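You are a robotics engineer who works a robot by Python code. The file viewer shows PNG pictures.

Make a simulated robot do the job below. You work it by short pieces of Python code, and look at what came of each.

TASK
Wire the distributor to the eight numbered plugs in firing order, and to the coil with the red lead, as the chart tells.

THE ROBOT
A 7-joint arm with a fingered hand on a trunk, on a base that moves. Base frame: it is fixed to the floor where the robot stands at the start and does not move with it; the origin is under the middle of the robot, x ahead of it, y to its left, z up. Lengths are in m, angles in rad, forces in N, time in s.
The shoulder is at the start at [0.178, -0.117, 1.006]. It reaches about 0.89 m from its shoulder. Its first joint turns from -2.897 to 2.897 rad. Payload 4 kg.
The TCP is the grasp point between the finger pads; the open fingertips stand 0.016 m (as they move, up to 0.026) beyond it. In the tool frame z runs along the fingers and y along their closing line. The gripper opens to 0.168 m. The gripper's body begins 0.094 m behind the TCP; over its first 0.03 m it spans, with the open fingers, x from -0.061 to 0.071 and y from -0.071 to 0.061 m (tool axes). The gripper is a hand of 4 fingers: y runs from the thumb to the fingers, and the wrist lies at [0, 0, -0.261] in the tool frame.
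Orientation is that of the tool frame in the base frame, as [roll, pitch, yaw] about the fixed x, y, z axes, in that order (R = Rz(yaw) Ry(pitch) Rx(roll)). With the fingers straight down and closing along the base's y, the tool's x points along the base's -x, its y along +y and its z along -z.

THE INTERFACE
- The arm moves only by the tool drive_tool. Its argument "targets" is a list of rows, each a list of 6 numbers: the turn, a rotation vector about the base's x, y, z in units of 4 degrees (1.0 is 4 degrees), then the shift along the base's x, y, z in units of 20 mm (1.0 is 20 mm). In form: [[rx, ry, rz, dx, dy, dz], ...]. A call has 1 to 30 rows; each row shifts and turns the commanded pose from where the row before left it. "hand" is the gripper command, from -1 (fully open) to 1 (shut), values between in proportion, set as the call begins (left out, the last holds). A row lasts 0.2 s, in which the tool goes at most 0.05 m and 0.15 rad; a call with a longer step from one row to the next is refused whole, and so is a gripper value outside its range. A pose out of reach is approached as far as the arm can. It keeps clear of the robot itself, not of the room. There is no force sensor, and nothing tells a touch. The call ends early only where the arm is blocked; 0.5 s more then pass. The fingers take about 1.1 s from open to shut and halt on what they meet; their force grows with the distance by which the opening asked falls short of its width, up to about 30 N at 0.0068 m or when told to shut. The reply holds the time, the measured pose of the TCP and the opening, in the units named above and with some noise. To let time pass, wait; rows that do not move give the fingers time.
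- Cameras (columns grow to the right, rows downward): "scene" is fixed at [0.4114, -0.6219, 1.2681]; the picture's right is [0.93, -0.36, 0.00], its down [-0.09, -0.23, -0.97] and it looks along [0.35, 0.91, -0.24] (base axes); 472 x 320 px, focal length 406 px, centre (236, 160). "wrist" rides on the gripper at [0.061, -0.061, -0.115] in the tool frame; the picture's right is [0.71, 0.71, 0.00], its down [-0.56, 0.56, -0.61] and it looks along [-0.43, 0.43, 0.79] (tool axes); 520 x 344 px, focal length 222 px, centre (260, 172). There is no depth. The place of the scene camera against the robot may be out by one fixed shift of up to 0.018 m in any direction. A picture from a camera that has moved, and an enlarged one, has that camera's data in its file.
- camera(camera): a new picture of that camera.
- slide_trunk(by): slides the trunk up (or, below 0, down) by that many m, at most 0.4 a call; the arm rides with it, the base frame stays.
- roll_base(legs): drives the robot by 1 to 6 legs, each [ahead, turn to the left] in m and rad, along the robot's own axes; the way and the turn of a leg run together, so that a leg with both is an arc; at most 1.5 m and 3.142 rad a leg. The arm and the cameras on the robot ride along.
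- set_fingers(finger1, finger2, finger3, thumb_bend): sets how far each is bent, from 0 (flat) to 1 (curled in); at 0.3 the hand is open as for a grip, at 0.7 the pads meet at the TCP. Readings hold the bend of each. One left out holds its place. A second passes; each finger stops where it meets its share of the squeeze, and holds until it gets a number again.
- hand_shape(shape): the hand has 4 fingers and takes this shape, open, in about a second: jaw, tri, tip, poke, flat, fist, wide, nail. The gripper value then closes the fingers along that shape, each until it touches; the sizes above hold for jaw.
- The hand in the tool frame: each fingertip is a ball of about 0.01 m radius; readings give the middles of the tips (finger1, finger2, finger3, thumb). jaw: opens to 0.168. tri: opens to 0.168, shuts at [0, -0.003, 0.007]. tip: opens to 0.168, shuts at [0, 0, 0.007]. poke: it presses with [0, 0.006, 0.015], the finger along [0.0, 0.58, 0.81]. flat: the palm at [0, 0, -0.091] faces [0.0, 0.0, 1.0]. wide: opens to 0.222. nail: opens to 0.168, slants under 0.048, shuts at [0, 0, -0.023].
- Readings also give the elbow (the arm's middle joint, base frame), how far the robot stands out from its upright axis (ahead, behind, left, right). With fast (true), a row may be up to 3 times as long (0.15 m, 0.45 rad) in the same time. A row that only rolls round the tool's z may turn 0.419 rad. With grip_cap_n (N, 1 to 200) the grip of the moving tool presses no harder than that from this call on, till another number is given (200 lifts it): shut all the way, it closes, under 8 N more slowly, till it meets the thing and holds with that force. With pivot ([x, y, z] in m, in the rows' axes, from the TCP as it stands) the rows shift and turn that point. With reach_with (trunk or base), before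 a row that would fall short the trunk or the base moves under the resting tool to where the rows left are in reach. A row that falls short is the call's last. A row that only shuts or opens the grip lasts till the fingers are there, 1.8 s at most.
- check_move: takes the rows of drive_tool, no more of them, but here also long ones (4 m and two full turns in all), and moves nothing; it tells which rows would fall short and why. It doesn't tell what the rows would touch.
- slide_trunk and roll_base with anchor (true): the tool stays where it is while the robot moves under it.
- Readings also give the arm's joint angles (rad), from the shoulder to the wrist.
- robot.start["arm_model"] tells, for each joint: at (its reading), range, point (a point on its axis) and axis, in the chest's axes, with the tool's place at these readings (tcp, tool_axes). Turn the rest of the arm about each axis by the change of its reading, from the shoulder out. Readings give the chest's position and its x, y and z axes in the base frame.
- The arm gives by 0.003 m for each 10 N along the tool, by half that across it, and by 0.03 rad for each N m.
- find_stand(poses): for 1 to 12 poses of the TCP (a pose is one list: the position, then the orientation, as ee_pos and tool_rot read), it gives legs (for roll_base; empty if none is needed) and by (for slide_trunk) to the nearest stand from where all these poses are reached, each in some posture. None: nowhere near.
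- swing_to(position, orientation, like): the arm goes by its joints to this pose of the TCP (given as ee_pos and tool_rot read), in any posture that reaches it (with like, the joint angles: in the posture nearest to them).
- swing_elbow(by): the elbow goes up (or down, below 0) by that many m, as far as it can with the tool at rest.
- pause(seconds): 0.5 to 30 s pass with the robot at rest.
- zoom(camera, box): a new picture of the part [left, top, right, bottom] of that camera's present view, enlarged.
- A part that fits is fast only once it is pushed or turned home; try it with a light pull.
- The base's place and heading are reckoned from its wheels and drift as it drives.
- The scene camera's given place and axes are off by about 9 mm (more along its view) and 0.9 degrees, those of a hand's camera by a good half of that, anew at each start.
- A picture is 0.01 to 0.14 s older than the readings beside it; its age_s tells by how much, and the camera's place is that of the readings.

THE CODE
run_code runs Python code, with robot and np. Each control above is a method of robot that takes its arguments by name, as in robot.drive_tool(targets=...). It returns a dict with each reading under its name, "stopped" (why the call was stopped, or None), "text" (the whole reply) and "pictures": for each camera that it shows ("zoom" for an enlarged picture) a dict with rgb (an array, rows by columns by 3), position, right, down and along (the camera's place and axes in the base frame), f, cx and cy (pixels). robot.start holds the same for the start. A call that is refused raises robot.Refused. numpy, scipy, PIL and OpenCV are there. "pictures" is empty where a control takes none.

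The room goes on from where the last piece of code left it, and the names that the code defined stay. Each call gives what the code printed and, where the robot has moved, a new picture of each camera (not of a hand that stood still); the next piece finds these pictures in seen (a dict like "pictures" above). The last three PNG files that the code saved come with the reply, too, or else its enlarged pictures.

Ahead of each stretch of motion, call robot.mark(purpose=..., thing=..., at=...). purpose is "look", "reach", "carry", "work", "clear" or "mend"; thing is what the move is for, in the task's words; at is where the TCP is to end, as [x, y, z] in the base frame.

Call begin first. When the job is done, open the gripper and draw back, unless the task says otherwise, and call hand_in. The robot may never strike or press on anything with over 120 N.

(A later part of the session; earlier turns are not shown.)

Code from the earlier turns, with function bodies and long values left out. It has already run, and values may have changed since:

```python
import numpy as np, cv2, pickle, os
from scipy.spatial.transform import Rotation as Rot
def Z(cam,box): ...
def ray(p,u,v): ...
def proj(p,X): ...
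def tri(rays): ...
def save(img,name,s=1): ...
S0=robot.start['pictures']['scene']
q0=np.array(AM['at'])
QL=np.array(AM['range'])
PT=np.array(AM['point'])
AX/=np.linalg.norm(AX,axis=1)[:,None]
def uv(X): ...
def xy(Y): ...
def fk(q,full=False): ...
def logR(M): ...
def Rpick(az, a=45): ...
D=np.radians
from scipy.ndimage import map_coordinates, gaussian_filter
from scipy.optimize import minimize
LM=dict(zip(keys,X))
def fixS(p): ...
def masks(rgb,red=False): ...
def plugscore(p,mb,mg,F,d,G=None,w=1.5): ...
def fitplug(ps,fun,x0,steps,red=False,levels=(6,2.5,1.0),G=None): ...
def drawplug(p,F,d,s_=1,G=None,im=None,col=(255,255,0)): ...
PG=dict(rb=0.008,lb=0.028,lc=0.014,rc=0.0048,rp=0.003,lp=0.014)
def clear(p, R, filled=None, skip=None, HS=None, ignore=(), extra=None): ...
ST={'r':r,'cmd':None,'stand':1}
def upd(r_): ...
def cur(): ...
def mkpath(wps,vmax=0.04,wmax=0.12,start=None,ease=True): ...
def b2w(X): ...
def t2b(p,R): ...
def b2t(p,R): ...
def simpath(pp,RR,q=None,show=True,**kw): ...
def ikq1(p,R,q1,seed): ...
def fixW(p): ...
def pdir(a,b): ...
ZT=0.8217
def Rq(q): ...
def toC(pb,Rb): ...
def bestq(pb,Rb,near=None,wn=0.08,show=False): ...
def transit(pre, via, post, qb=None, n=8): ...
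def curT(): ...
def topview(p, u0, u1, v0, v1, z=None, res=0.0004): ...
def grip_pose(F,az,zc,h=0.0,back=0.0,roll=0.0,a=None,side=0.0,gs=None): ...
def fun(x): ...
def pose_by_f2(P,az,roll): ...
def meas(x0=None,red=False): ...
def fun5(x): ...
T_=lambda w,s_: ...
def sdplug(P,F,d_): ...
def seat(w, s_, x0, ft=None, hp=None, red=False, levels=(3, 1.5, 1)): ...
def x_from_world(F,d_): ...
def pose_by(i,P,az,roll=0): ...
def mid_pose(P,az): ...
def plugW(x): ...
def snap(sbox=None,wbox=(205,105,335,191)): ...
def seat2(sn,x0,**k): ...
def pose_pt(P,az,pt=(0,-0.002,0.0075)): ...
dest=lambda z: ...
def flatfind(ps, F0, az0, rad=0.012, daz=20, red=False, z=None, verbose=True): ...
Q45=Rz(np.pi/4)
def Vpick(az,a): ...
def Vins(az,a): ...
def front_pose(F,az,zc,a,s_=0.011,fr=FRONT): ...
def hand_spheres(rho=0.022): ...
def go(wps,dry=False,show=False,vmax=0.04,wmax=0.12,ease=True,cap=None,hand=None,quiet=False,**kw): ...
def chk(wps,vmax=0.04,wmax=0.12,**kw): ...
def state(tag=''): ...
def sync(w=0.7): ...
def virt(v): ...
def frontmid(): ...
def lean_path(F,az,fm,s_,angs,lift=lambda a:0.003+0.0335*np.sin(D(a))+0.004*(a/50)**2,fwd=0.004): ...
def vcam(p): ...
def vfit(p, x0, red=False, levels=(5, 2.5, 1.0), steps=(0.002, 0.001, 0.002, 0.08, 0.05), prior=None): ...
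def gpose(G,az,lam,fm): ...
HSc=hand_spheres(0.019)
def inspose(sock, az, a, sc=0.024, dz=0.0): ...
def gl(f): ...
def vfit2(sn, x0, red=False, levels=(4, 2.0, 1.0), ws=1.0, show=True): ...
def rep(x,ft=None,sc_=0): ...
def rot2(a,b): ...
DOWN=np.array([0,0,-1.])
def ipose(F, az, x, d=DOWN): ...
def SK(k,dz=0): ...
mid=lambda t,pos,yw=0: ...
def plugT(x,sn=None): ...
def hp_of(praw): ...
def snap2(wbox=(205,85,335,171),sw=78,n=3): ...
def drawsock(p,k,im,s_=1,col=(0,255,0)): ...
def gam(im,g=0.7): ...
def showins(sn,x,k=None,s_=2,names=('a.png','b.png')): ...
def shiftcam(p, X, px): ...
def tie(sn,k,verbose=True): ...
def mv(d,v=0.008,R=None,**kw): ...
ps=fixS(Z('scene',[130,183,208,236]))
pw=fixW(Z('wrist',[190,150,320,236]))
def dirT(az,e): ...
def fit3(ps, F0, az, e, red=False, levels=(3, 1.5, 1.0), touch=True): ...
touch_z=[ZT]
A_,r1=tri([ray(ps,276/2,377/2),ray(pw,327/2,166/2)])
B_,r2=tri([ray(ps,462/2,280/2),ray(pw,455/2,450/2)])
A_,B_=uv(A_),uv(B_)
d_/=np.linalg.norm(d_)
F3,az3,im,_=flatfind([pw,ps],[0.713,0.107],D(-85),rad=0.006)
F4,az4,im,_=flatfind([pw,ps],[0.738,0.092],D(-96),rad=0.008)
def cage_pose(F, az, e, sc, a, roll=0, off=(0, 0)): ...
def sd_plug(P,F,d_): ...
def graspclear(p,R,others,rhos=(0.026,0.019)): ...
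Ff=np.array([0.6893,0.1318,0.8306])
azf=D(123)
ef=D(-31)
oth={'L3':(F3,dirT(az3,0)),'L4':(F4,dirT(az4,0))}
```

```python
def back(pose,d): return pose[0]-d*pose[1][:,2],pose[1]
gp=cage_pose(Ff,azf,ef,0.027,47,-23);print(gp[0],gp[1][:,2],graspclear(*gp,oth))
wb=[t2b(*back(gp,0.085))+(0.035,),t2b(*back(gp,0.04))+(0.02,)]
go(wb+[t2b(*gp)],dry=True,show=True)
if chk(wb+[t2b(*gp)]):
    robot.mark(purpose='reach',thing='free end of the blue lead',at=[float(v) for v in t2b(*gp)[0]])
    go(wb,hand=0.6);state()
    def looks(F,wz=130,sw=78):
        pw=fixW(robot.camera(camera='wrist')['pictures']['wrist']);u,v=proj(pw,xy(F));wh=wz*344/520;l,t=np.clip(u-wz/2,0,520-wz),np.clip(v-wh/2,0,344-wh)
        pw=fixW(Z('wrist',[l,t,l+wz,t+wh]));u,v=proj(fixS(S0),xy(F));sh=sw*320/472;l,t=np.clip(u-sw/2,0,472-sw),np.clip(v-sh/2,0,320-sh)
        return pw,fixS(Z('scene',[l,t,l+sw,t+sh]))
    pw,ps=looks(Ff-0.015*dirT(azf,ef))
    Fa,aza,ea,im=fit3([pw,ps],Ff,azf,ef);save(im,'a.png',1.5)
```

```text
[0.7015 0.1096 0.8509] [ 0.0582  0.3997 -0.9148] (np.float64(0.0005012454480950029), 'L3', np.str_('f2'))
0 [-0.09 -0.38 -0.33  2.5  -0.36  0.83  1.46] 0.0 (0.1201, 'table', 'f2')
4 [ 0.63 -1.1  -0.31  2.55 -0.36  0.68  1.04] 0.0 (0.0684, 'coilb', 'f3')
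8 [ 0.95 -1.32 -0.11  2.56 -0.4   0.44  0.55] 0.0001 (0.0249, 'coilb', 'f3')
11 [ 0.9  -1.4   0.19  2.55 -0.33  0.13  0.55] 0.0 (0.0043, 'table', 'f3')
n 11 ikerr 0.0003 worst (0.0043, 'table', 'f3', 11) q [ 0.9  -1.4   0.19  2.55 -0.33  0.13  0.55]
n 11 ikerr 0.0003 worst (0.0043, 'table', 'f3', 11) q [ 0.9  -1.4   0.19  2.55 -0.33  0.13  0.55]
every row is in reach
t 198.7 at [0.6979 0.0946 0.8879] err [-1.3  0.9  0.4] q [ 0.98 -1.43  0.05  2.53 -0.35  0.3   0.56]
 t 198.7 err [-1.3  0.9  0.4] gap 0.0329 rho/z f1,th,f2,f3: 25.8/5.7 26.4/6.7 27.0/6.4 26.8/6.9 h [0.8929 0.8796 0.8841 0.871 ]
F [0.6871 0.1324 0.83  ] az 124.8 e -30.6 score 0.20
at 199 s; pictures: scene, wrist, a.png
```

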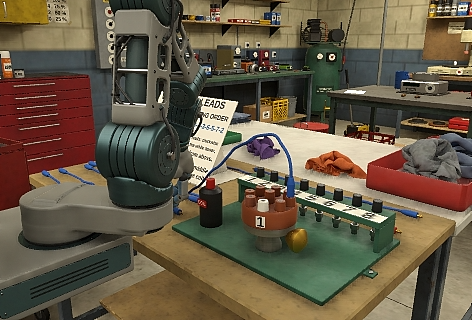

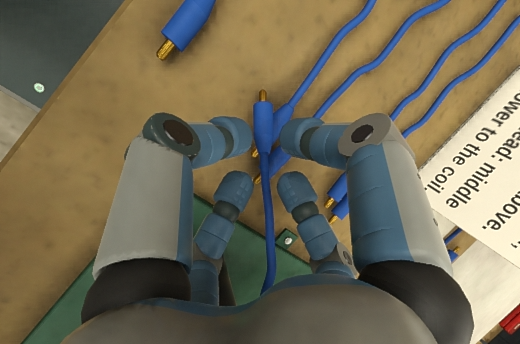

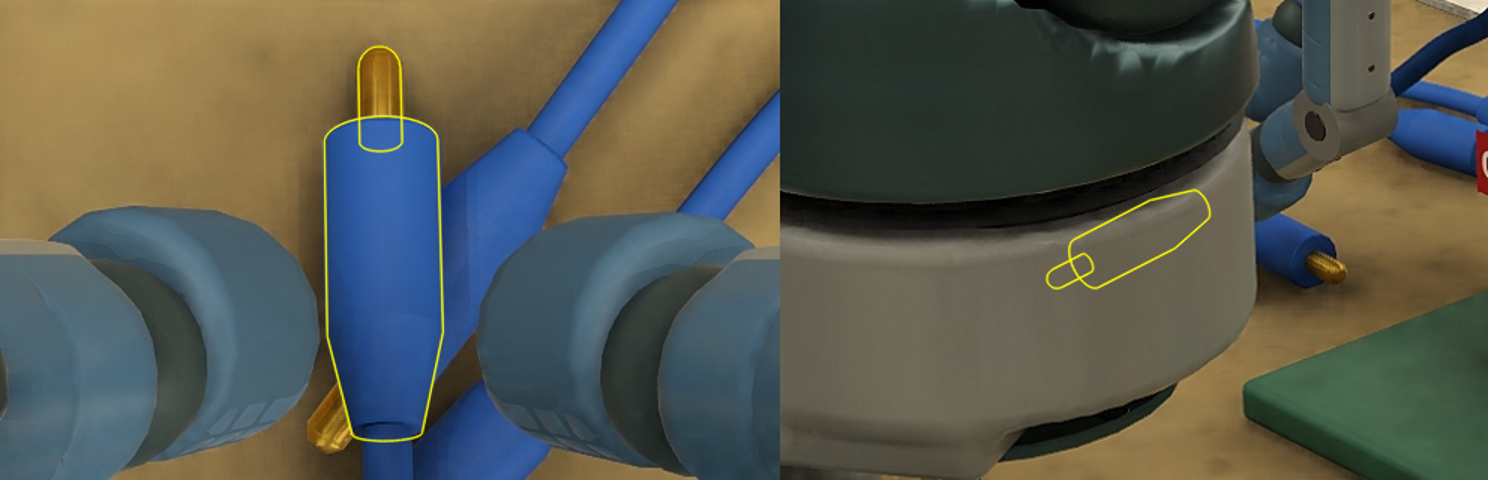

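```python
gp=cage_pose(Fa+[0,0,0.0004],aza,ea,0.027,47,-23)
go([t2b(*back(gp,0.015))+(0.015,),t2b(*gp)+(0.008,)]);state()
def xfromT(F,d_):
    p,R=b2t(*cur());Rv=R@Q45.T;dt=Rv.T@d_;return np.r_[Rv.T@(F-p),np.arctan2(dt[2],dt[0]),np.arcsin(dt[1])]
WB=[180,75,350,187]
w=fixW(Z('wrist',WB));x0=xfromT(Fa,dirT(aza,ea));rep(x0);xv,im0=vfit(w,x0)
upd(robot.drive_tool(targets=[[0,0,0,0,0,0]],hand=1,grip_cap_n=7));state()
w=fixW(Z('wrist',WB));xv,im=vfit(w,xv);save(np.hstack([im0,im]),'a.png',1.5)
```

```text
t 200.1 at [0.7016 0.1113 0.8522] err [1.6 0.8 1.6] q [ 1.05 -1.55  0.25  2.44 -0.35  0.19  0.55]
 t 200.1 err [1.6 0.8 1.6] gap 0.0329 rho/z f1,th,f2,f3: 25.8/5.7 26.4/6.7 27.0/6.4 26.8/6.9 h [0.8573 0.8439 0.8483 0.8352]
F [ 0.0187 -0.0022  0.0281] a 46.9 b 0.1 | s17 up14.9 r25.4 | s16 up14.4 r22.1 | s42 up-12.7 r24.8 | s41 up-12.7 r21.3 score 0.00
F [ 0.0222 -0.0011  0.0132] a 51.0 b -1.8 | s9 up1.5 r19.3 | s7 up1.1 r18.2 | s32 up-27.8 r33.8 | s30 up-27.7 r33.7 score 0.28
 t 201.3 err [1.2 0.9 1.3] gap 0.0135 rho/z f1,th,f2,f3: 18.3/6.8 14.8/7.2 17.3/6.7 15.7/7.1 h [0.853  0.8441 0.8472 0.8391]
F [0.0179 0.0009 0.0249] a 49.7 b -0.5 | s17 up8.2 r14.1 | s18 up5.5 r13.1 | s33 up-10.9 r15.8 | s32 up-10.3 r16.4 score 0.33
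at 201 s; pictures: scene, wrist, a.png
```

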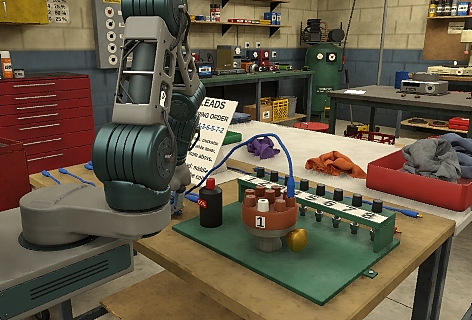

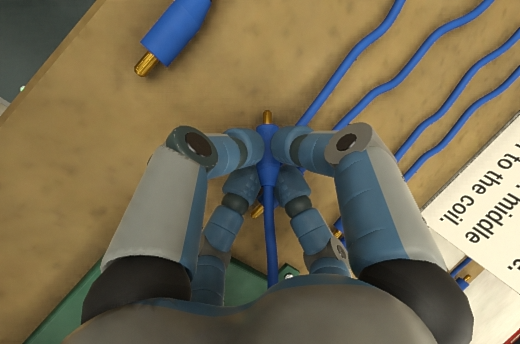

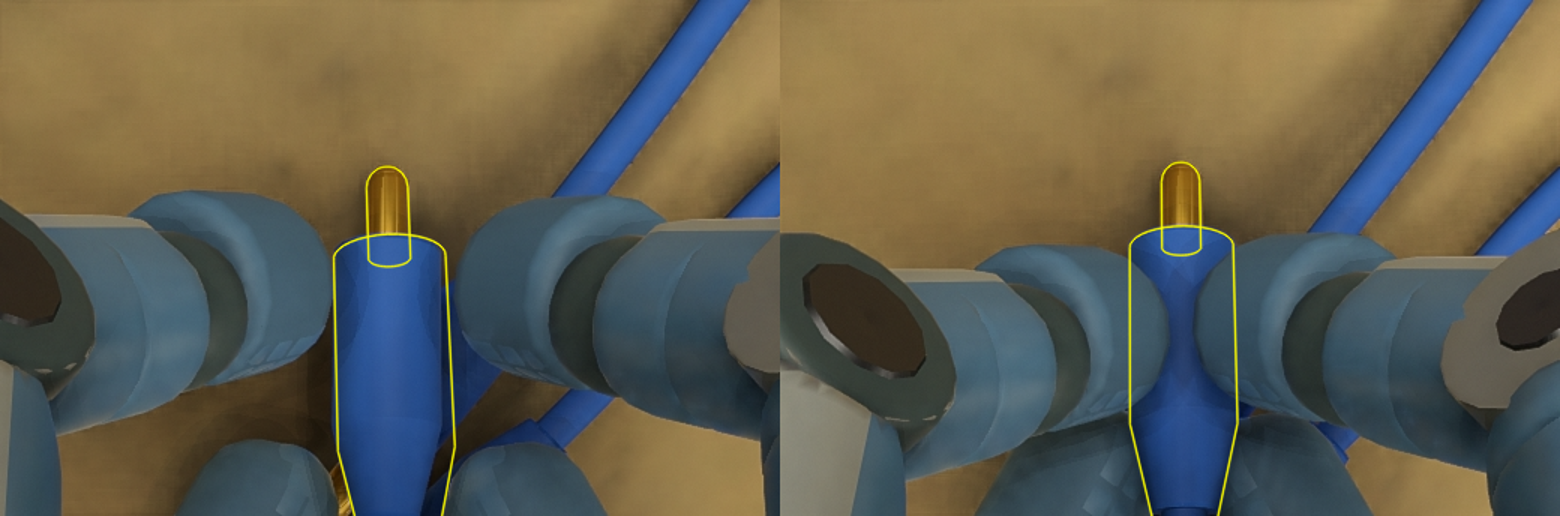

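```python
xg=np.array([0.008,0.0,0.027,D(72),0])
for az in (120,135,150,165,180):
    ps_=ipose(SK('P7',0.04),az,xg);q_=bestq(*t2b(*ps_));print(az,None if q_ is None else np.round(q_,2),clear(*ipose(SK('P7'),az,xg),HS=HSc,ignore=('P7',)))
p_,R_=curT();tgt=ipose(SK('P7',0.045),150,xg)
pre=[(p_+[0,0,0.03],R_,0.015)]
wb=transit(pre,[[0.74,0.105,0.97],[0.86,0.03,1.04],[0.95,-0.14,1.05],[0.958,-0.27,1.03]],[tgt],n=12)
go(wb,dry=True,show=True,vmax=0.03,wmax=0.11);chk(wb,vmax=0.03,wmax=0.11)
def showw(wb):
    for w_ in wb:
        a_,b_=b2t(*w_[:2]);v_=b_@Q45.T;print(np.round(a_,3),'z',np.round(v_[:,2],2),'Xaz %.0f'%np.degrees(np.arctan2(v_[1,0],v_[0,0])))
showw(wb)
```

```text
120 None (0.0156, 'P8', 'f1')
135 None (0.0146, 'P8', 'f1')
150 None (0.0154, 'P8', 'f1')
165 None (0.0181, 'P8', 'f1')
180 None (0.0223, 'P8', 'f1')
Traceback (most recent call last):
  File "code147", line 7, in <module>
    wb=transit(pre,[[0.74,0.105,0.97],[0.86,0.03,1.04],[0.95,-0.14,1.05],[0.958,-0.27,1.03]],[tgt],n=12)
  File "code45", line 23, in transit
    for w in post[::-1]: qb,e=ik(*toC(w[0],w[1]),qb)
                              ~~^^^^^^^^^^^^^^^^^^^^
  File "code15", line 20, in ik
    pp,RR,pts,axs=fk(q,True);e=np.r_[p-pp,0.25*logR(R@RR.T)]
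                  ~~^^^^^^^^
  File "code15", line 10, in fk
    Ri=_rv(AX[i],q[i]-q0[i]);t=t+R@(PT[i]-Ri@PT[i]);R=R@Ri
                 ~^^^
IndexError: too many indices for array: array is 0-dimensional, but 1 were indexed
at 201 s; pictures: none, as the robot has not moved
```

```python
print(np.round(AX,2),np.round(PT,3),q0)
pp_,RR_,pts_,axs_=fk(np.zeros(7),True);print(np.round(pts_,3),np.round(axs_,2),pp_,np.round(RR_,2))
for k in ('P7','P4','P1'):
  for tilt,taz in ((0,0),(10,0),(20,0),(10,90),(10,-90),(10,180),(20,180),(20,90),(20,-90)):
    z_=np.array([np.sin(D(tilt))*np.cos(D(taz)),np.sin(D(tilt))*np.sin(D(taz)),-np.cos(D(tilt))]);R1=rot2(DOWN,z_)@Vins(180,90);pb,Rb=t2b(SK(k,0.025+0.03),R1);pc,Rc_=toC(pb,Rb);sol=[]
    for q1 in (-0.8,0,0.6,1.2,1.8):
        for q5,q6 in ((0,1.0),(0,1.85),(0.8,1.3),(-0.8,1.3),(0.8,1.85),(-0.8,1.85)):
            for q7 in (0,2,-2):
                q,e=ikq1(pc,Rc_,q1,[q1,0.4-q1,0.6,1.2,q5,q6,q7])
                if e<5e-4: sol.append((np.minimum(q-QL[:,0],QL[:,1]-q)[:6].min(),q));break
    b=max(sol,key=lambda t:t[0]) if sol else None
    print(k,tilt,taz,len(sol),None if b is None else (round(b[0],2),np.round(b[1],2)))
```

```text
[[ 0.    0.   -1.  ]
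 [ 0.    0.   -1.  ]
 [-0.04  1.    0.  ]
 [-0.04  1.    0.  ]
 [ 0.    0.   -1.  ]
 [-0.42  0.91 -0.  ]
 [ 0.   -0.   -1.  ]] [[ 0.06   0.    -0.16 ]
 [ 0.178 -0.117 -0.08 ]
 [ 0.178 -0.117  0.   ]
 [ 0.169 -0.118  0.265]
 [ 0.38  -0.109  0.301]
 [ 0.448 -0.078  0.301]
 [ 0.448 -0.078  0.231]] [ 0.7836 -0.8229 -0.1686  1.7376 -0.3937  1.5724 -1.1378]
[[ 0.06   0.    -0.16 ]
 [ 0.226 -0.    -0.08 ]
 [ 0.226 -0.     0.   ]
 [ 0.262  0.     0.262]
 [ 0.226  0.     0.474]
 [ 0.226  0.     0.549]
 [ 0.226  0.     0.619]] [[ 0.  0. -1.]
 [ 0.  0. -1.]
 [ 0.  1.  0.]
 [ 0.  1. -0.]
 [ 1. -0. -0.]
 [ 0.  1. -0.]
 [ 0.  0.  1.]] [0.2262 0.0001 0.8096] [[ 0. -1.  0.]
 [ 1.  0.  0.]
 [-0.  0.  1.]]
P7 0 0 18 (np.float64(0.63), array([ 0.6 , -0.11,  0.66,  1.11,  0.  ,  1.37,  1.87]))
P7 10 0 16 (np.float64(0.91), array([ 0.6 , -0.02,  0.49,  1.4 , -0.21,  1.1 ,  1.98]))
P7 20 0 13 (np.float64(1.12), array([ 1.2 , -0.78,  0.51,  1.41, -0.22,  0.89,  2.14]))
P7 10 90 4 (np.float64(0.24), array([ 0.6 , -0.14,  1.  ,  0.52,  0.9 ,  1.77,  1.01]))
P7 10 -90 13 (np.float64(0.79), array([ 0.6 , -0.27,  0.61,  1.22,  0.5 ,  1.22,  1.56]))
P7 10 180 5 (np.float64(0.23), array([ 0.6 , -0.09,  0.98,  0.56, -0.43,  1.77,  2.28]))
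P7 20 180 0 None
P7 20 90 0 None
P7 20 -90 9 (np.float64(0.81), array([0.  , 0.43, 0.62, 1.24, 0.66, 1.04, 1.32]))
P4 0 0 21 (np.float64(0.76), array([0.  , 0.41, 0.44, 1.46, 0.  , 1.24, 1.95]))
P4 10 0 19 (np.float64(0.89), array([ 1.2 , -1.17,  0.54,  1.31, -0.01,  1.11,  2.34]))
P4 20 0 22 (np.float64(0.97), array([ 1.2 , -1.16,  0.38,  1.6 , -0.02,  0.81,  2.34]))
P4 10 90 14 (np.float64(0.73), array([ 0.6 , -0.22,  0.53,  1.35, -0.6 ,  1.28,  2.56]))
P4 10 -90 15 (np.float64(0.88), array([0.  , 0.24, 0.4 , 1.54, 0.41, 1.13, 1.75]))
P4 10 180 7 (np.float64(0.48), array([ 0.6 , -0.5 ,  0.66,  1.13,  0.39,  1.53,  1.88]))
P4 20 180 11 (np.float64(0.16), array([ 0.6 , -0.42,  0.9 ,  0.75, -0.22,  1.84,  2.41]))
P4 20 90 4 (np.float64(0.11), array([0.  , 0.43, 0.93, 0.71, 1.33, 1.9 , 0.59]))
P4 20 -90 10 (np.float64(0.77), array([0.  , 0.08, 0.41, 1.59, 0.69, 1.01, 1.66]))
P1 0 0 21 (np.float64(0.83), array([0.  , 0.05, 0.3 , 1.66, 0.  , 1.18, 2.31]))
P1 10 0 21 (np.float64(0.96), array([-0.8 ,  1.16,  0.41,  1.51, -0.12,  1.05,  2.11]))
P1 20 0 25 (np.float64(0.81), array([-0.8 ,  1.21,  0.28,  1.75, -0.19,  0.78,  2.11]))
P1 10 90 16 (np.float64(0.83), array([ 0.  ,  0.25,  0.35,  1.62, -0.46,  1.18,  2.54]))
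P1 10 -90 16 (np.float64(0.85), array([ 0.  , -0.15,  0.33,  1.64,  0.44,  1.16,  2.1 ]))
P1 10 180 16 (np.float64(0.58), array([0.  , 0.04, 0.48, 1.41, 0.04, 1.43, 2.28]))
P1 20 180 12 (np.float64(0.32), array([ 0.  ,  0.07,  0.69,  1.12, -0.19,  1.69,  2.48]))
P1 20 90 12 (np.float64(0.61), array([ 0.6 , -0.43,  0.51,  1.44, -0.85,  1.11,  2.98]))
P1 20 -90 11 (np.float64(0.63), array([ 0.  , -0.31,  0.42,  1.58,  0.84,  1.12,  1.91]))
at 201 s; pictures: none, as the robot has not moved
```

```python
for az in (-105,-120,-135,-150):
    ps_=ipose(SK('P7',0.04),az,xg);q_=bestq(*t2b(*ps_));print(az,None if q_ is None else np.round(q_,2))
p_,R_=curT();tgt=ipose(SK('P7',0.045),-120,xg)
pre=[(p_+[0,0,0.03],R_,0.015)]
wb=transit(pre,[[0.74,0.105,0.97],[0.86,0.03,1.04],[0.95,-0.14,1.05],[0.958,-0.27,1.03]],[tgt],n=12)
go(wb,dry=True,show=True,vmax=0.03,wmax=0.11)
def showw(wb):
    for w_ in wb:
        a_,b_=b2t(*w_[:2]);v_=b_@Q45.T;print(np.round(a_,3),'z',np.round(v_[:,2],2),'Xaz %.0f'%np.degrees(np.arctan2(v_[1,0],v_[0,0])))
showw(wb)
if chk(wb,vmax=0.03,wmax=0.11):
    robot.mark(purpose='carry',thing='blue lead to plug 7',at=[float(v) for v in wb[-1][0]])
    go(wb[:5],vmax=0.03,wmax=0.11,cap=14);state()
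    sn=snap2(n=1);xv,im=vfit2(sn,np.array([0.012,0.0,0.026,D(65),0]));showins(sn,xv)
```

```text
-105 [ 0.8  -0.39  1.07  0.35 -1.26  1.9   1.88]
-120 [ 0.6  -0.13  1.06  0.39 -1.14  1.92  1.97]
-135 [ 0.4   0.12  1.1   0.3  -0.89  1.96  1.92]
-150 None
0 [ 1.05 -1.54  0.26  2.44 -0.35  0.18  0.53] 0.0 (0.0039, 'table', 'f3')
4 [ 1.07 -1.51  0.06  2.37 -0.41  0.42  0.65] 0.0 (0.0413, 'coilb', 'f3')
8 [ 1.05 -1.29  0.03  2.05 -0.58  0.77  0.91] 0.0 (0.0654, 'coil', 'f3')
12 [ 0.95 -0.99  0.21  1.66 -0.7   1.05  1.15] 0.0 (0.1064, 'P1', 'f2')
16 [ 0.81 -0.67  0.4   1.32 -0.77  1.32  1.34] 0.0 (0.0995, 'P3', 'f2')
20 [ 0.99 -0.81  0.73  0.77 -0.52  1.66  1.34] 0.0001 (0.0977, 'P4', 'th')
24 [ 0.89 -0.56  1.14  0.18 -0.75  1.99  1.67] 0.0001 (0.0619, 'P6', 'th')
25 [ 0.84 -0.48  1.16  0.17 -0.83  2.    1.74] 0.0 (0.0527, 'P7', 'f1')
n 25 ikerr 0.0002 worst (0.0039, 'table', 'f3', 0) q [ 0.84 -0.48  1.16  0.17 -0.83  2.    1.74]
[0.7   0.11  0.881] z [ 0.04  0.41 -0.91] Xaz 142
[0.719 0.111 0.934] z [ 0.06  0.44 -0.89] Xaz 138
[0.743 0.103 0.974] z [ 0.07  0.45 -0.89] Xaz 133
[0.78  0.084 1.005] z [ 0.08  0.42 -0.9 ] Xaz 127
[0.824 0.056 1.029] z [ 0.1   0.39 -0.92] Xaz 119
[0.864 0.027 1.041] z [ 0.09  0.34 -0.94] Xaz 112
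[ 0.896 -0.011  1.045] z [ 0.07  0.27 -0.96] Xaz 105
[ 0.923 -0.06   1.048] z [ 0.06  0.19 -0.98] Xaz 97
[ 0.942 -0.112  1.05 ] z [ 0.04  0.11 -0.99] Xaz 89
[ 0.954 -0.161  1.049] z [ 0.01  0.01 -1.  ] Xaz 82
[ 0.958 -0.215  1.043] z [-0.04 -0.09 -1.  ] Xaz 75
[ 0.958 -0.266  1.031] z [-0.09 -0.18 -0.98] Xaz 67
[ 0.955 -0.311  1.005] z [-0.15 -0.27 -0.95] Xaz 60
n 25 ikerr 0.0002 worst (0.0039, 'table', 'f3', 0) q [ 0.84 -0.48  1.16  0.17 -0.83  2.    1.74]
every row is in reach
t 204.0 at [0.823  0.0575 1.0282] err [-0.9  1.7 -0.9] q [ 1.1  -1.26  0.13  1.82 -0.62  0.91  1.04]
 t 204.0 err [-0.9  1.7 -0.9] gap 0.0135 rho/z f1,th,f2,f3: 16.3/6.4 14.2/6.6 17.4/5.8 15.2/7.1 h [1.0288 1.0224 1.0226 1.0157]
F [0.0153 0.0014 0.0279] a 56.6 b -1.1 | s20 up8.7 r13.0 | s21 up7.3 r14.0 | s34 up-10.7 r14.9 | s32 up-10.3 r16.4 score 0.14
at 204 s; pictures: scene, wrist, a.png, b.png
```

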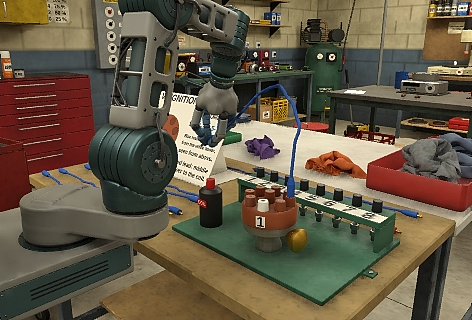

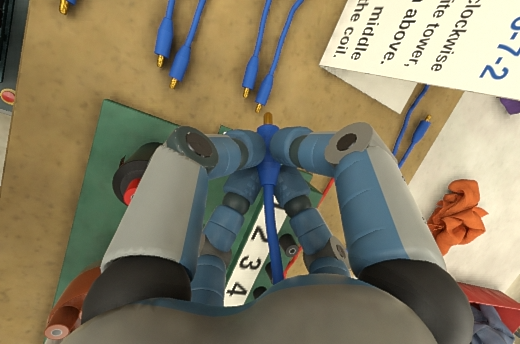

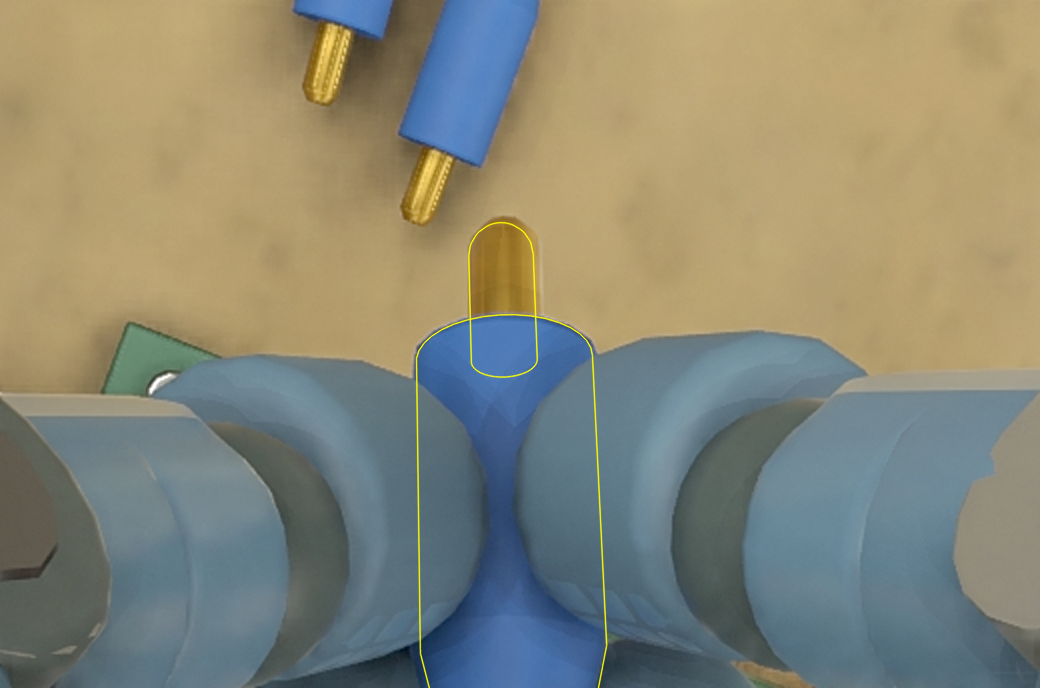

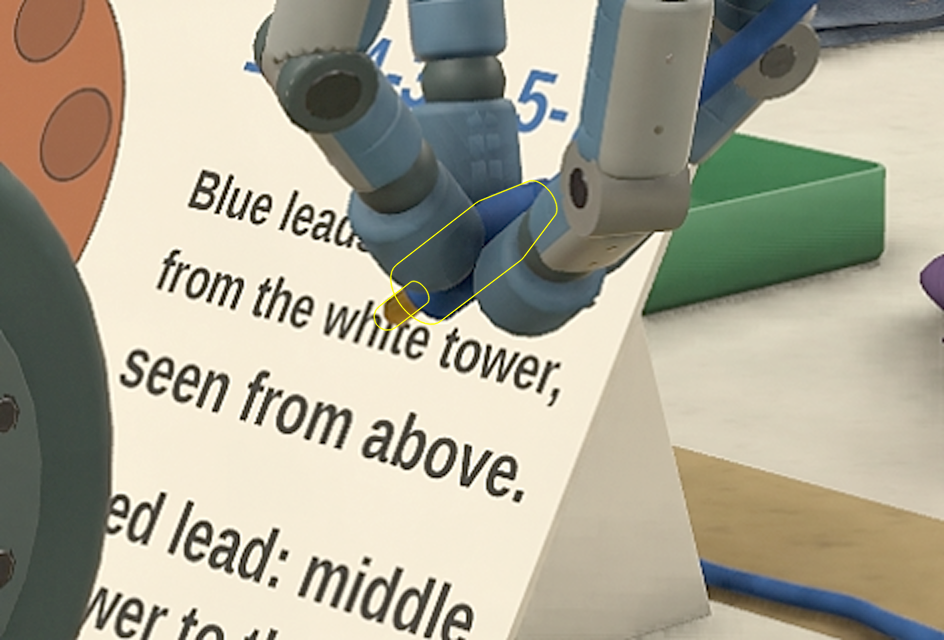

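```python
def vfit3(sn,x0,red=False,levels=(3,1.5,1.0),so=0.0015):
    # as vfit2, but the scene view may be shifted (pose readings are off by a mm or two)
    hp,hR=sn['hp'];Rv=hR@Q45.T;ms={c:masks(sn[c]['rgb'],red) for c in 'ws'};x=np.r_[x0[:5],0,0];st=np.array([.0015,.001,.0015,.06,.04,.001,.001])
    pose=lambda x:(hp+Rv@x[:3],Rv@pdir(x[3],x[4]));sh=lambda x:x[5]*sn['s']['right']+x[6]*sn['s']['down']
    for sg in levels:
        mm={c:[gaussian_filter(m,sg) for m in ms[c]] for c in 'ws'}
        def cost(y):
            x=y*st;F,d=pose(x);return 0.004*(x[5]**2+x[6]**2)/so**2-0.5*(plugscore(sn['w'],*mm['w'],F,d,None,w=sg*1.2)+plugscore(sn['s'],*mm['s'],F+sh(x),d,None,w=sg*1.2))
        y=x/st;o=minimize(cost,y,method='Nelder-Mead',options=dict(initial_simplex=y+np.vstack([np.zeros(7),np.eye(7)*sg/levels[0]]),xatol=0.01,fatol=1e-4,maxfev=1200));x=o.x*st
    rep(x[:5],sn['ft'],-o.fun);print('shift',np.round(x[5:]*1000,1));F,d=pose(x)
    return x[:5],np.hstack([drawplug(sn['w'],F,d,im=gam(sn['w']['rgb']))[:320],drawplug(sn['s'],F+sh(x),d,im=gam(sn['s']['rgb']))[:320]])
PG['rp']=0.0033
xv,im=vfit3(sn,xv);save(im,'a.png',1.5)
for az in (-120,-105,-90,-75,-60,-45):
    ps_=ipose(SK('P7',0.04),az,xv);q_=bestq(*t2b(*ps_));print(az,None if q_ is None else np.round(q_,2))
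```

```text
F [0.0161 0.0016 0.0264] a 56.1 b 0.8 | s19 up7.4 r12.6 | s20 up6.0 r12.9 | s33 up-12.0 r16.5 | s31 up-11.5 r16.6 score 0.16
shift [2.6 0.2]
-120 None
-105 None
-90 [ 0.4  -0.29  0.56  1.42  0.98  0.84 -0.18]
-75 [ 0.8  -0.8   0.49  1.52  0.86  0.77 -0.2 ]
-60 [ 1.   -0.99  0.42  1.62  0.67  0.67 -0.29]
-45 [ 1.2  -1.14  0.39  1.64  0.48  0.6  -0.43]
at 204 s; pictures: a.png
```

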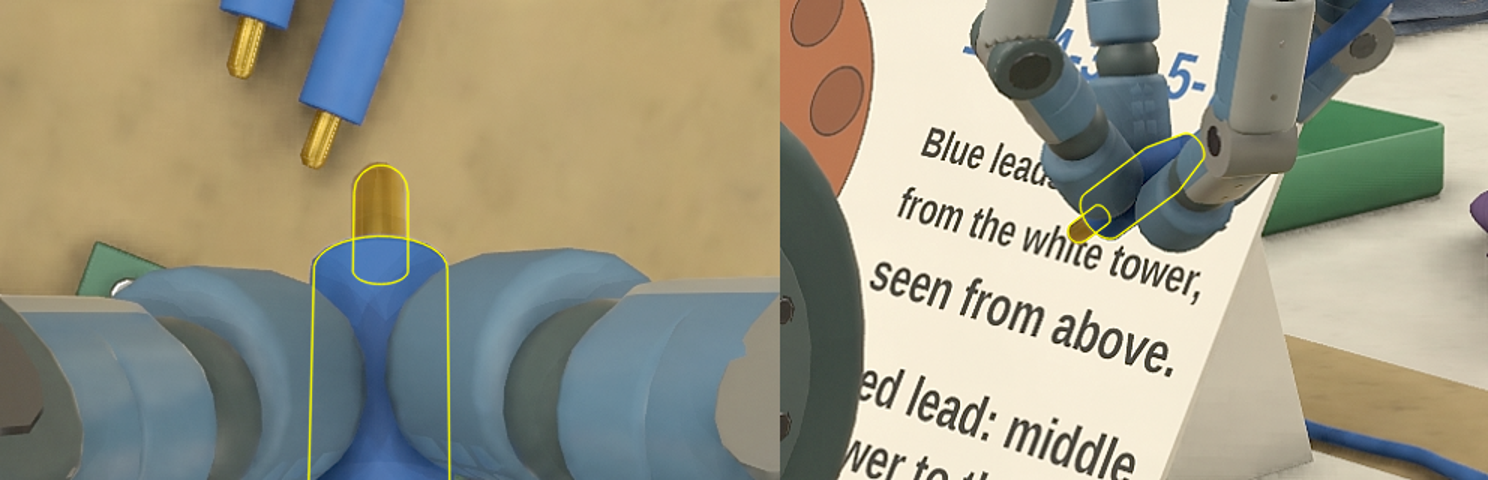

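```python
def hover(k,az,x,vias,h=0.03,pre=[],n=10,dry=False,vmax=0.03,wmax=0.11,thing='blue lead',qb=None):
    tgt=ipose(SK(k,h),az,x);top=ipose(SK(k,h+0.025),az,x)
    wb=transit(pre,vias,[top,tgt+(0.015,)],n=n,qb=qb);go(wb,dry=True,show=dry,vmax=vmax,wmax=wmax);ok=chk(wb,vmax=vmax,wmax=wmax)
    if dry: showw(wb);return
    if ok:
        robot.mark(purpose='carry',thing=thing,at=[float(v) for v in t2b(*tgt)[0]]);return go(wb,vmax=vmax,wmax=wmax)
def measure(k,x,red=False,fit=True,wbox=(200,80,330,166)):
    # plug in the hand and pin tip against the socket, both cameras tied to the socket's ring
    sn=snap2(wbox=wbox,n=1);tt=tie(sn,k);hp,hR=sn['hp'];Rv=hR@Q45.T;hp=hp+(tt['w']['position']-sn['w']['position'])
    s2=dict(sn);s2.update(w=tt['w'],s=tt['s'],hp=(hp,hR));ms={c:masks(s2[c]['rgb'],red) for c in 'ws'};dv=s2['w']['along']
    x0=np.array(x);y0=np.r_[x0,0];st=np.array([.001,.001,.001,.05,.04,.0015]);rw=hp+Rv@x0[:3]-s2['w']['position'];rw/=np.linalg.norm(rw)
    def pose(y): return hp+Rv@y[:3],Rv@pdir(y[3],y[4])
    y=y0.copy()
    if fit:
      for sg in (2.5,1.2):
        mm={c:[gaussian_filter(m,sg) for m in ms[c]] for c in 'ws'}
        def cost(z):
            y=z*st;F,d=pose(y);pen=0.002*(((y[:3]-x0[:3])/0.0015)**2).sum()+0.002*(((y[3:5]-x0[3:5])/0.06)**2).sum()+0.002*(y[5]/0.002)**2
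            return pen-0.5*(plugscore(s2['w'],*mm['w'],F,d,None,w=sg*1.2)+plugscore(s2['s'],*mm['s'],F+y[5]*rw,d,None,w=sg*1.2))
        z=y/st;o=minimize(cost,z,method='Nelder-Mead',options=dict(initial_simplex=z+np.vstack([np.zeros(6),np.eye(6)*sg/2.5]),xatol=0.01,fatol=1e-4,maxfev=1000));y=o.x*st
      rep(y[:5],sn['ft'],-o.fun)
    F,d=pose(y);F2=F+y[5]*rw;e=uv(F2+0.0107*d-LM[k]);print('ball-socket',np.round(e*1000,1),'depth shift %.1f'%(y[5]*1000),'d',np.round(uv(d),3))
    ims=[]
    for c,F_ in (('w',F),('s',F2)):
        im=drawplug(s2[c],F_,d,1.5,im=gam(cv2.resize(s2[c]['rgb'],None,fx=1.5,fy=1.5,interpolation=cv2.INTER_CUBIC)));ims.append(drawsock(s2[c],k,im,1.5)[:480])
    save(np.hstack(ims),'a.png',1);ST['tt']=tt;ST['ms']=s2;return y[:5],e,uv(d)
if hover('P7',-90,xv,[[0.92,-0.07,1.05],[0.956,-0.22,1.04]],thing='blue lead to plug 7'):
    state();xv,e,dd=measure('P7',xv)
```

```text
n 17 ikerr 0.0002 worst (0.0369, 'P7', 'f1', 17) q [ 0.7  -0.7   0.67  1.28  1.09  0.89 -0.18]
n 17 ikerr 0.0002 worst (0.0369, 'P7', 'f1', 17) q [ 0.7  -0.7   0.67  1.28  1.09  0.89 -0.18]
every row is in reach
t 208.7 at [ 0.9497 -0.309   0.9915] err [-3.5  1.  -1. ] q [ 0.7  -0.71  0.66  1.31  1.08  0.88 -0.17]
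 t 208.7 err [-3.5  1.  -1. ] gap 0.0125 rho/z f1,th,f2,f3: 16.3/6.4 14.2/6.6 17.4/5.8 13.7/7.2 h [0.9796 0.9806 0.9932 0.9912]
w ring [288.6  55.4] sc 0.94 k 1.04 shift [-0.6 -1.2  1.5]
s ring [197.  232.8] sc 0.60 k 1.02 shift [0.  0.  0.1]
F [0.0149 0.0016 0.0273] a 58.6 b 1.8 | s19 up8.1 r13.3 | s21 up6.6 r12.9 | s32 up-11.8 r16.8 | s30 up-10.7 r14.7 score 0.20
ball-socket [-2.3 -5.5 18.2] depth shift 2.2 d [ 0.018 -0.045 -0.999]
at 209 s; pictures: scene, wrist, a.png
```

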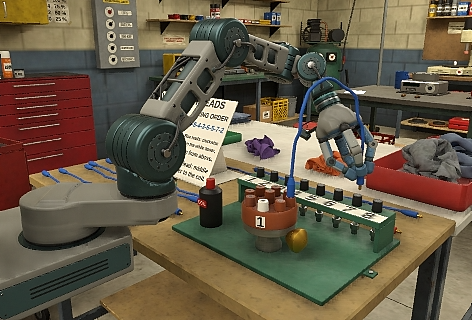

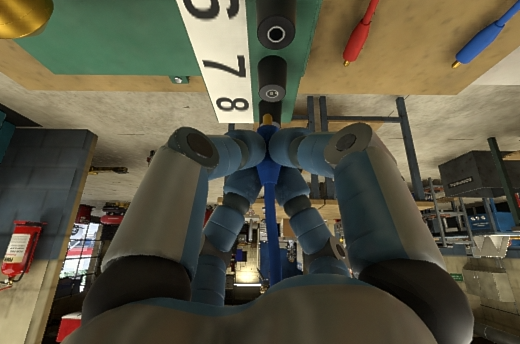

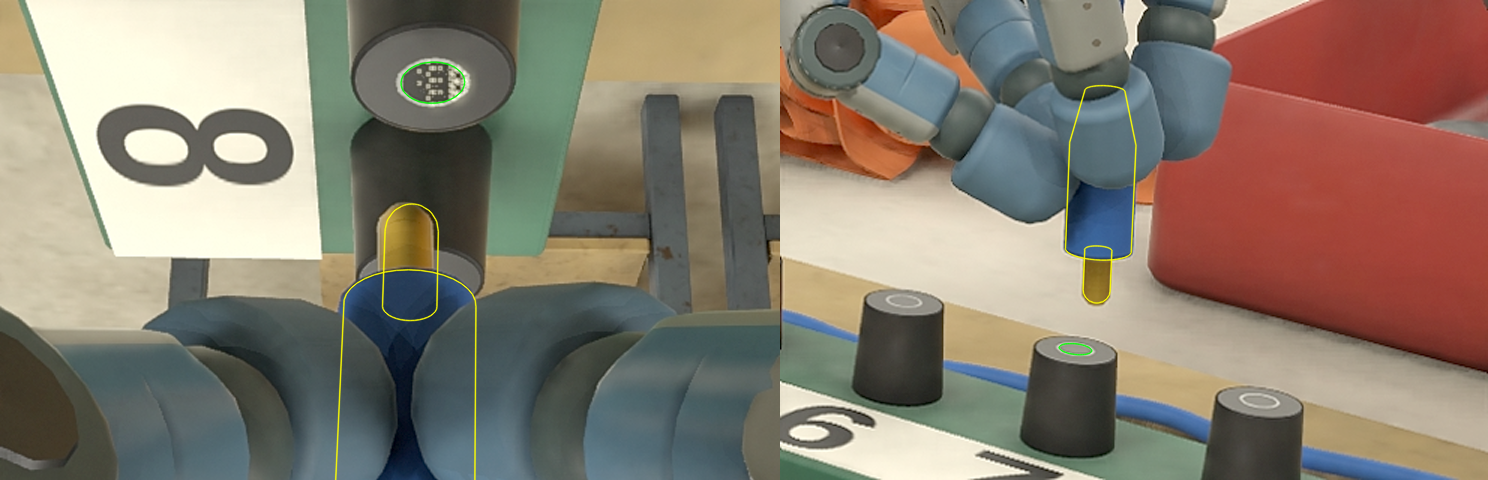

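```python
robot.mark(purpose='work',thing='blue lead plug onto plug 7',at=[float(v) for v in t2b(*ipose(SK('P7'),-90,xv))[0]])
mv([0.0028,0.0055,-0.0115]);state();xv,e,dd=measure('P7',xv)
```

```text
t 209.9 at [ 0.9564 -0.3039  0.981 ] err [ 0.3  0.7 -0. ] q [ 0.7  -0.72  0.68  1.31  1.06  0.88 -0.13]
 t 209.9 err [ 0.3  0.7 -0. ] gap 0.0128 rho/z f1,th,f2,f3: 16.3/6.4 14.2/6.6 17.4/5.8 13.7/7.2 h [0.9691 0.9701 0.9827 0.9807]
w ring [261.3 123.3] sc 0.91 k 1.03 shift [-0.7 -0.8  1.2]
s ring [207.3 213.5] sc 0.53 k 1.03 shift [0.  0.  0.1]
F [0.0144 0.0013 0.0283] a 59.5 b -1.7 | s21 up8.7 r13.0 | s21 up7.2 r14.0 | s33 up-11.4 r15.3 | s30 up-10.2 r15.5 score 0.22
ball-socket [1.6 0.3 7.2] depth shift 1.5 d [-0.047 -0.062 -0.997]
at 210 s; pictures: scene, wrist, a.png
```

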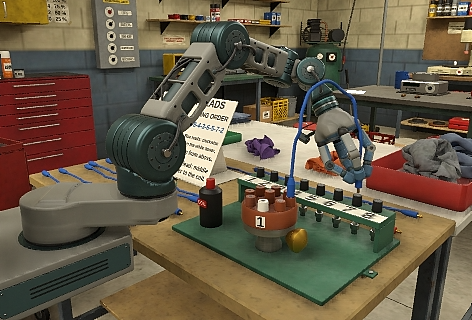

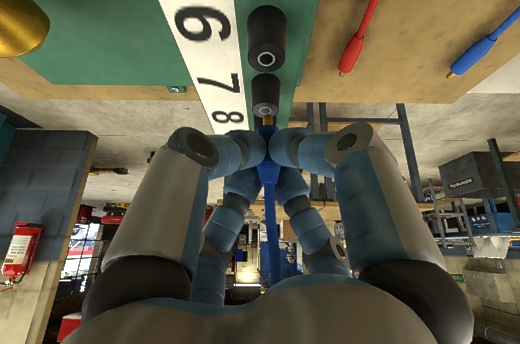

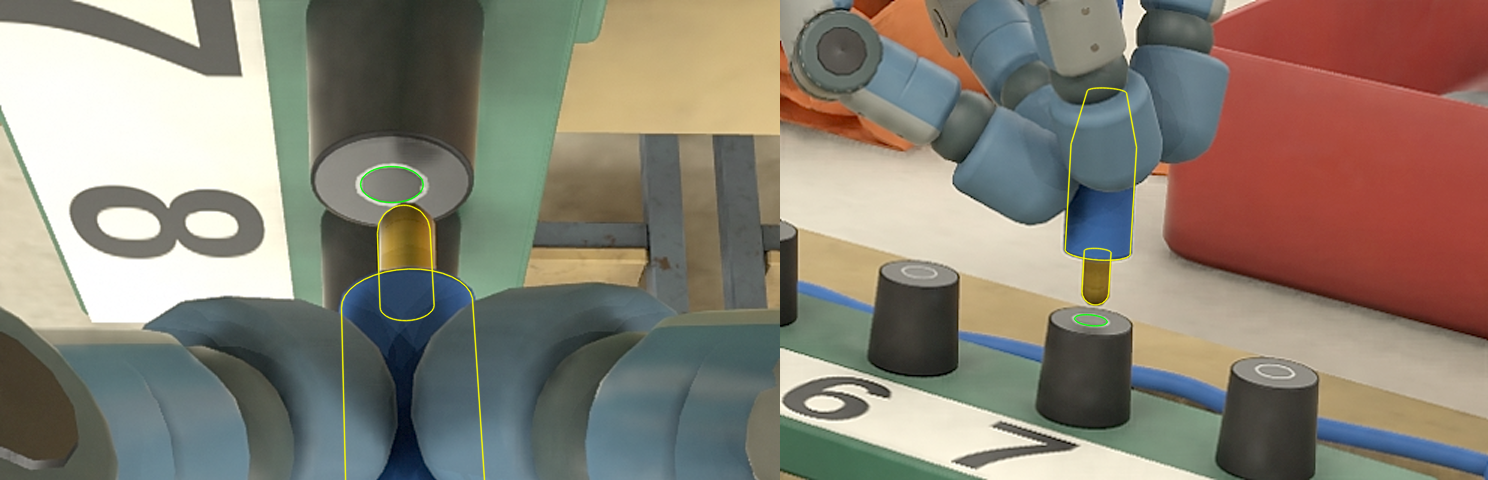

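```python
def gapcheck(k,x,red=False,wbox=(200,80,330,166)):
    sn=snap2(wbox=wbox,n=1);F_,d_=plugT(x,sn);print('face-socket if no slip',np.round((F_-SK(k))*1000,1))
    ims=[]
    for c in 'ws':
        im=gam(cv2.resize(sn[c]['rgb'],None,fx=1.5,fy=1.5,interpolation=cv2.INTER_CUBIC))
        if c=='s': im=drawplug(sn[c],LM[k],DOWN,1.5,im=im,col=(0,255,0))
        ims.append(im[:480])
    return np.hstack(ims)
def press(k,e,x,over=0.007,gain=0.8,red=False):
    p_,R_=curT();h=e[2]+0.0107;s_=np.array([-gain*e[0],-gain*e[1],0])
    go([t2b(p_+s_+[0,0,-max(0.001,e[2]-0.005)],R_)+(0.004,),t2b(p_+s_+[0,0,-h-over],R_)+(0.006,)]);state()
    return gapcheck(k,x,red)
im1=press('P7',e,xv);save(im1,'a.png',1)
```

```text
t 211.6 at [ 0.9537 -0.3045  0.9666] err [-1.1  0.4 10.5] q [ 0.74 -0.76  0.69  1.35  1.01  0.84 -0.04]
 t 211.6 err [-1.1  0.4 10.5] gap 0.014 rho/z f1,th,f2,f3: 15.9/5.0 12.8/6.1 17.4/5.8 13.8/6.0 h [0.9561 0.9566 0.9687 0.9671]
face-socket if no slip [0.6 2.2 3.5]
at 212 s; pictures: scene, wrist, a.png
```

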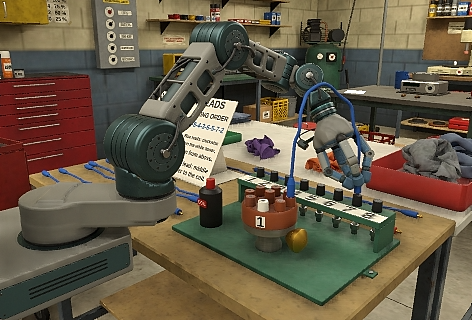

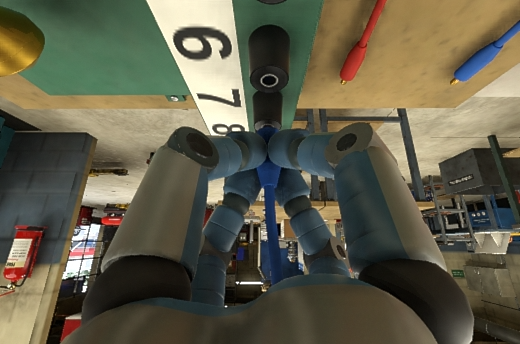

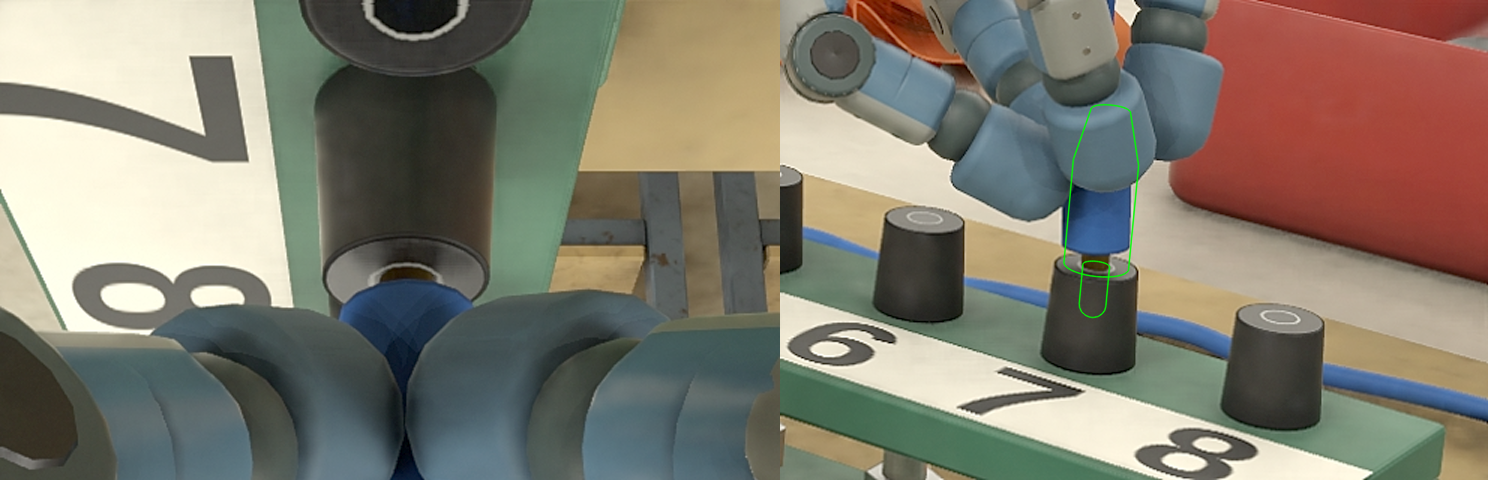

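```python
mv([0,0,-0.007],v=0.004);state();save(gapcheck('P7',xv),'a.png',1)
```

```text
STOPPED None [-0.0017  0.0006  0.0122] [-0.0041 -0.0149 -0.0043] t: 212.6
ee_pos: [0.9946, 0.1096, 0.9613]
tool_rot: [2.692, 0.413, 1.104]
finger_gap: 0.0147
shape: jaw
bend: [0.68, 0.67, 0.68, 0.67]
fingertips: [[0.0149, -0.0008, 0.0049], [0.0002, 0.0174, 0.0058], [-0.0156, 0.0, 0.0061], [-0.0002, -0.0126, 0.0041]]
joint angles: [0.742, -0.768, 0.7, 1.363, 0.995, 0.831, -0.019]
elbow: [0.6954, 0.1951, 1.2628]
joints allow a turn about the tool's z of: [3.491, -2.967]
trunk travel left (down, up): [-0.567, 0.023]
robot x, y, heading: [0.3047, 0.1398, 0.425]
stands out: [0.676, 0.258, 0.267, 0.339]
chest position: [0.3047, 0.1372, 1.0845]
chest axes: [[0.9107, 0.4131, 0.0016], [-0.4131, 0.9107, -0.0006], [-0.0017, -0.0002, 1.0]]
 t 212.6 err None gap 0.0147 rho/z f1,th,f2,f3: 14.9/4.9 12.6/4.1 17.4/5.8 15.6/6.1 h [0.951  0.953  0.9634 0.9625]
face-socket if no slip [ 0.7  2.1 -3.3]
at 213 s; pictures: scene, wrist, a.png
```

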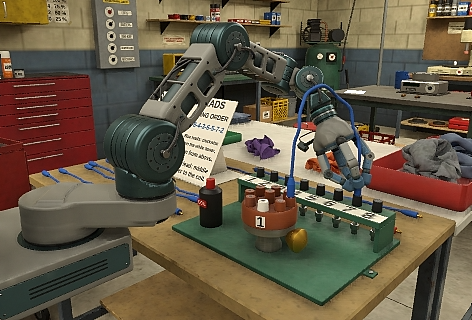

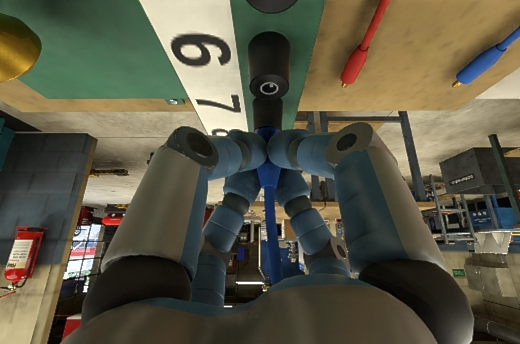

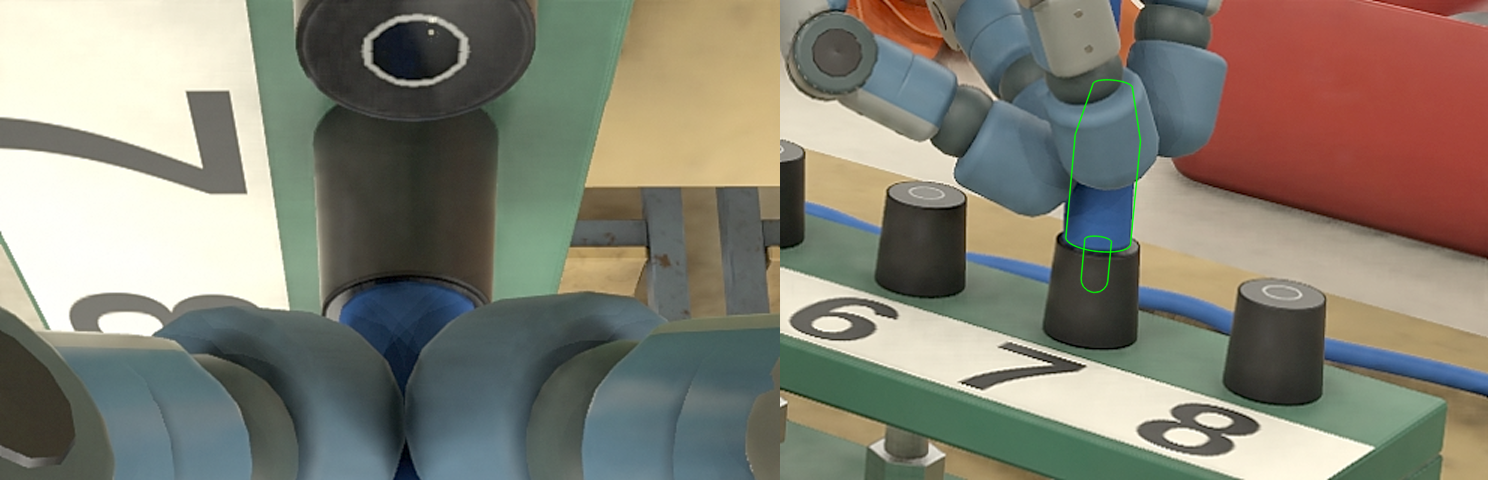

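```python
pb,Rb=cur();ST['cmd']=(pb-np.array([-0.0017,0.0006,0.0122]),Rot.from_rotvec([0.0041,0.0149,0.0043]).as_matrix()@Rb)
def go(wps,dry=False,show=False,vmax=0.04,wmax=0.12,ease=True,cap=None,hand=None,quiet=False,tol=0.012,**kw):
    rows,pp,RR=mkpath(wps,vmax,wmax,ease=ease)
    if dry: return simpath(pp,RR,show=show,**kw)
    for i in range(0,len(rows),30):
        a_=dict(targets=rows[i:i+30].tolist())
        if cap: a_['grip_cap_n']=cap
        if hand is not None and i==0: a_['hand']=hand
        r_=upd(robot.drive_tool(**a_));j=min(i+30,len(rows));ST['cmd']=(pp[j],RR[j])
        p,R=cur();e=p-pp[j];w=logR(R@RR[j].T)
        if r_['stopped'] or 'out of reach' in r_['text'] or np.linalg.norm(e)>tol or np.linalg.norm(w)>0.06:
            print('STOPPED',r_['stopped'],e,w,r_['text']);ST['lastcmd']=ST['cmd'];ST['cmd']=None;return False
    if not quiet: print('t',r_['t'],'at',np.round(uv(b2w(p)),4),'err',np.round(uv(e)*1000,1),'q',np.round(r_['joint angles'],2))
    return True
def errT(): return uv(cur()[0]-ST['cmd'][0])
def pull(k,x,amt=0.003,red=False):
    robot.mark(purpose='work',thing='light pull on the plug',at=[float(v) for v in cur()[0]])
    mv([0,0,errT()[2]+amt],v=0.008,tol=0.025);state();return gapcheck(k,x,red)
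def press(k,e,x,over=0.009,gain=0.8,red=False):
    p_,R_=curT();h=e[2]+0.0107;s_=np.array([-gain*e[0],-gain*e[1],0])
    go([t2b(p_+s_+[0,0,-max(0.001,e[2]-0.005)],R_)+(0.004,),t2b(p_+s_+[0,0,-h-over],R_)+(0.006,)],tol=0.025);state()
    return gapcheck(k,x,red)
save(pull('P7',xv,0.005),'a.png',1)
```

```text
t 213.8 at [ 0.9541 -0.3042  0.9622] err [-0.7  0.6 -4.1] q [ 0.73 -0.74  0.69  1.35  1.    0.85 -0.06]
 t 213.8 err [-0.7  0.6 -4.1] gap 0.014 rho/z f1,th,f2,f3: 16.3/5.0 13.0/6.6 17.4/5.8 13.5/7.6 h [0.9516 0.9522 0.9639 0.9613]
face-socket if no slip [ 1.1  1.5 -1.6]
at 214 s; pictures: scene, wrist, a.png
```

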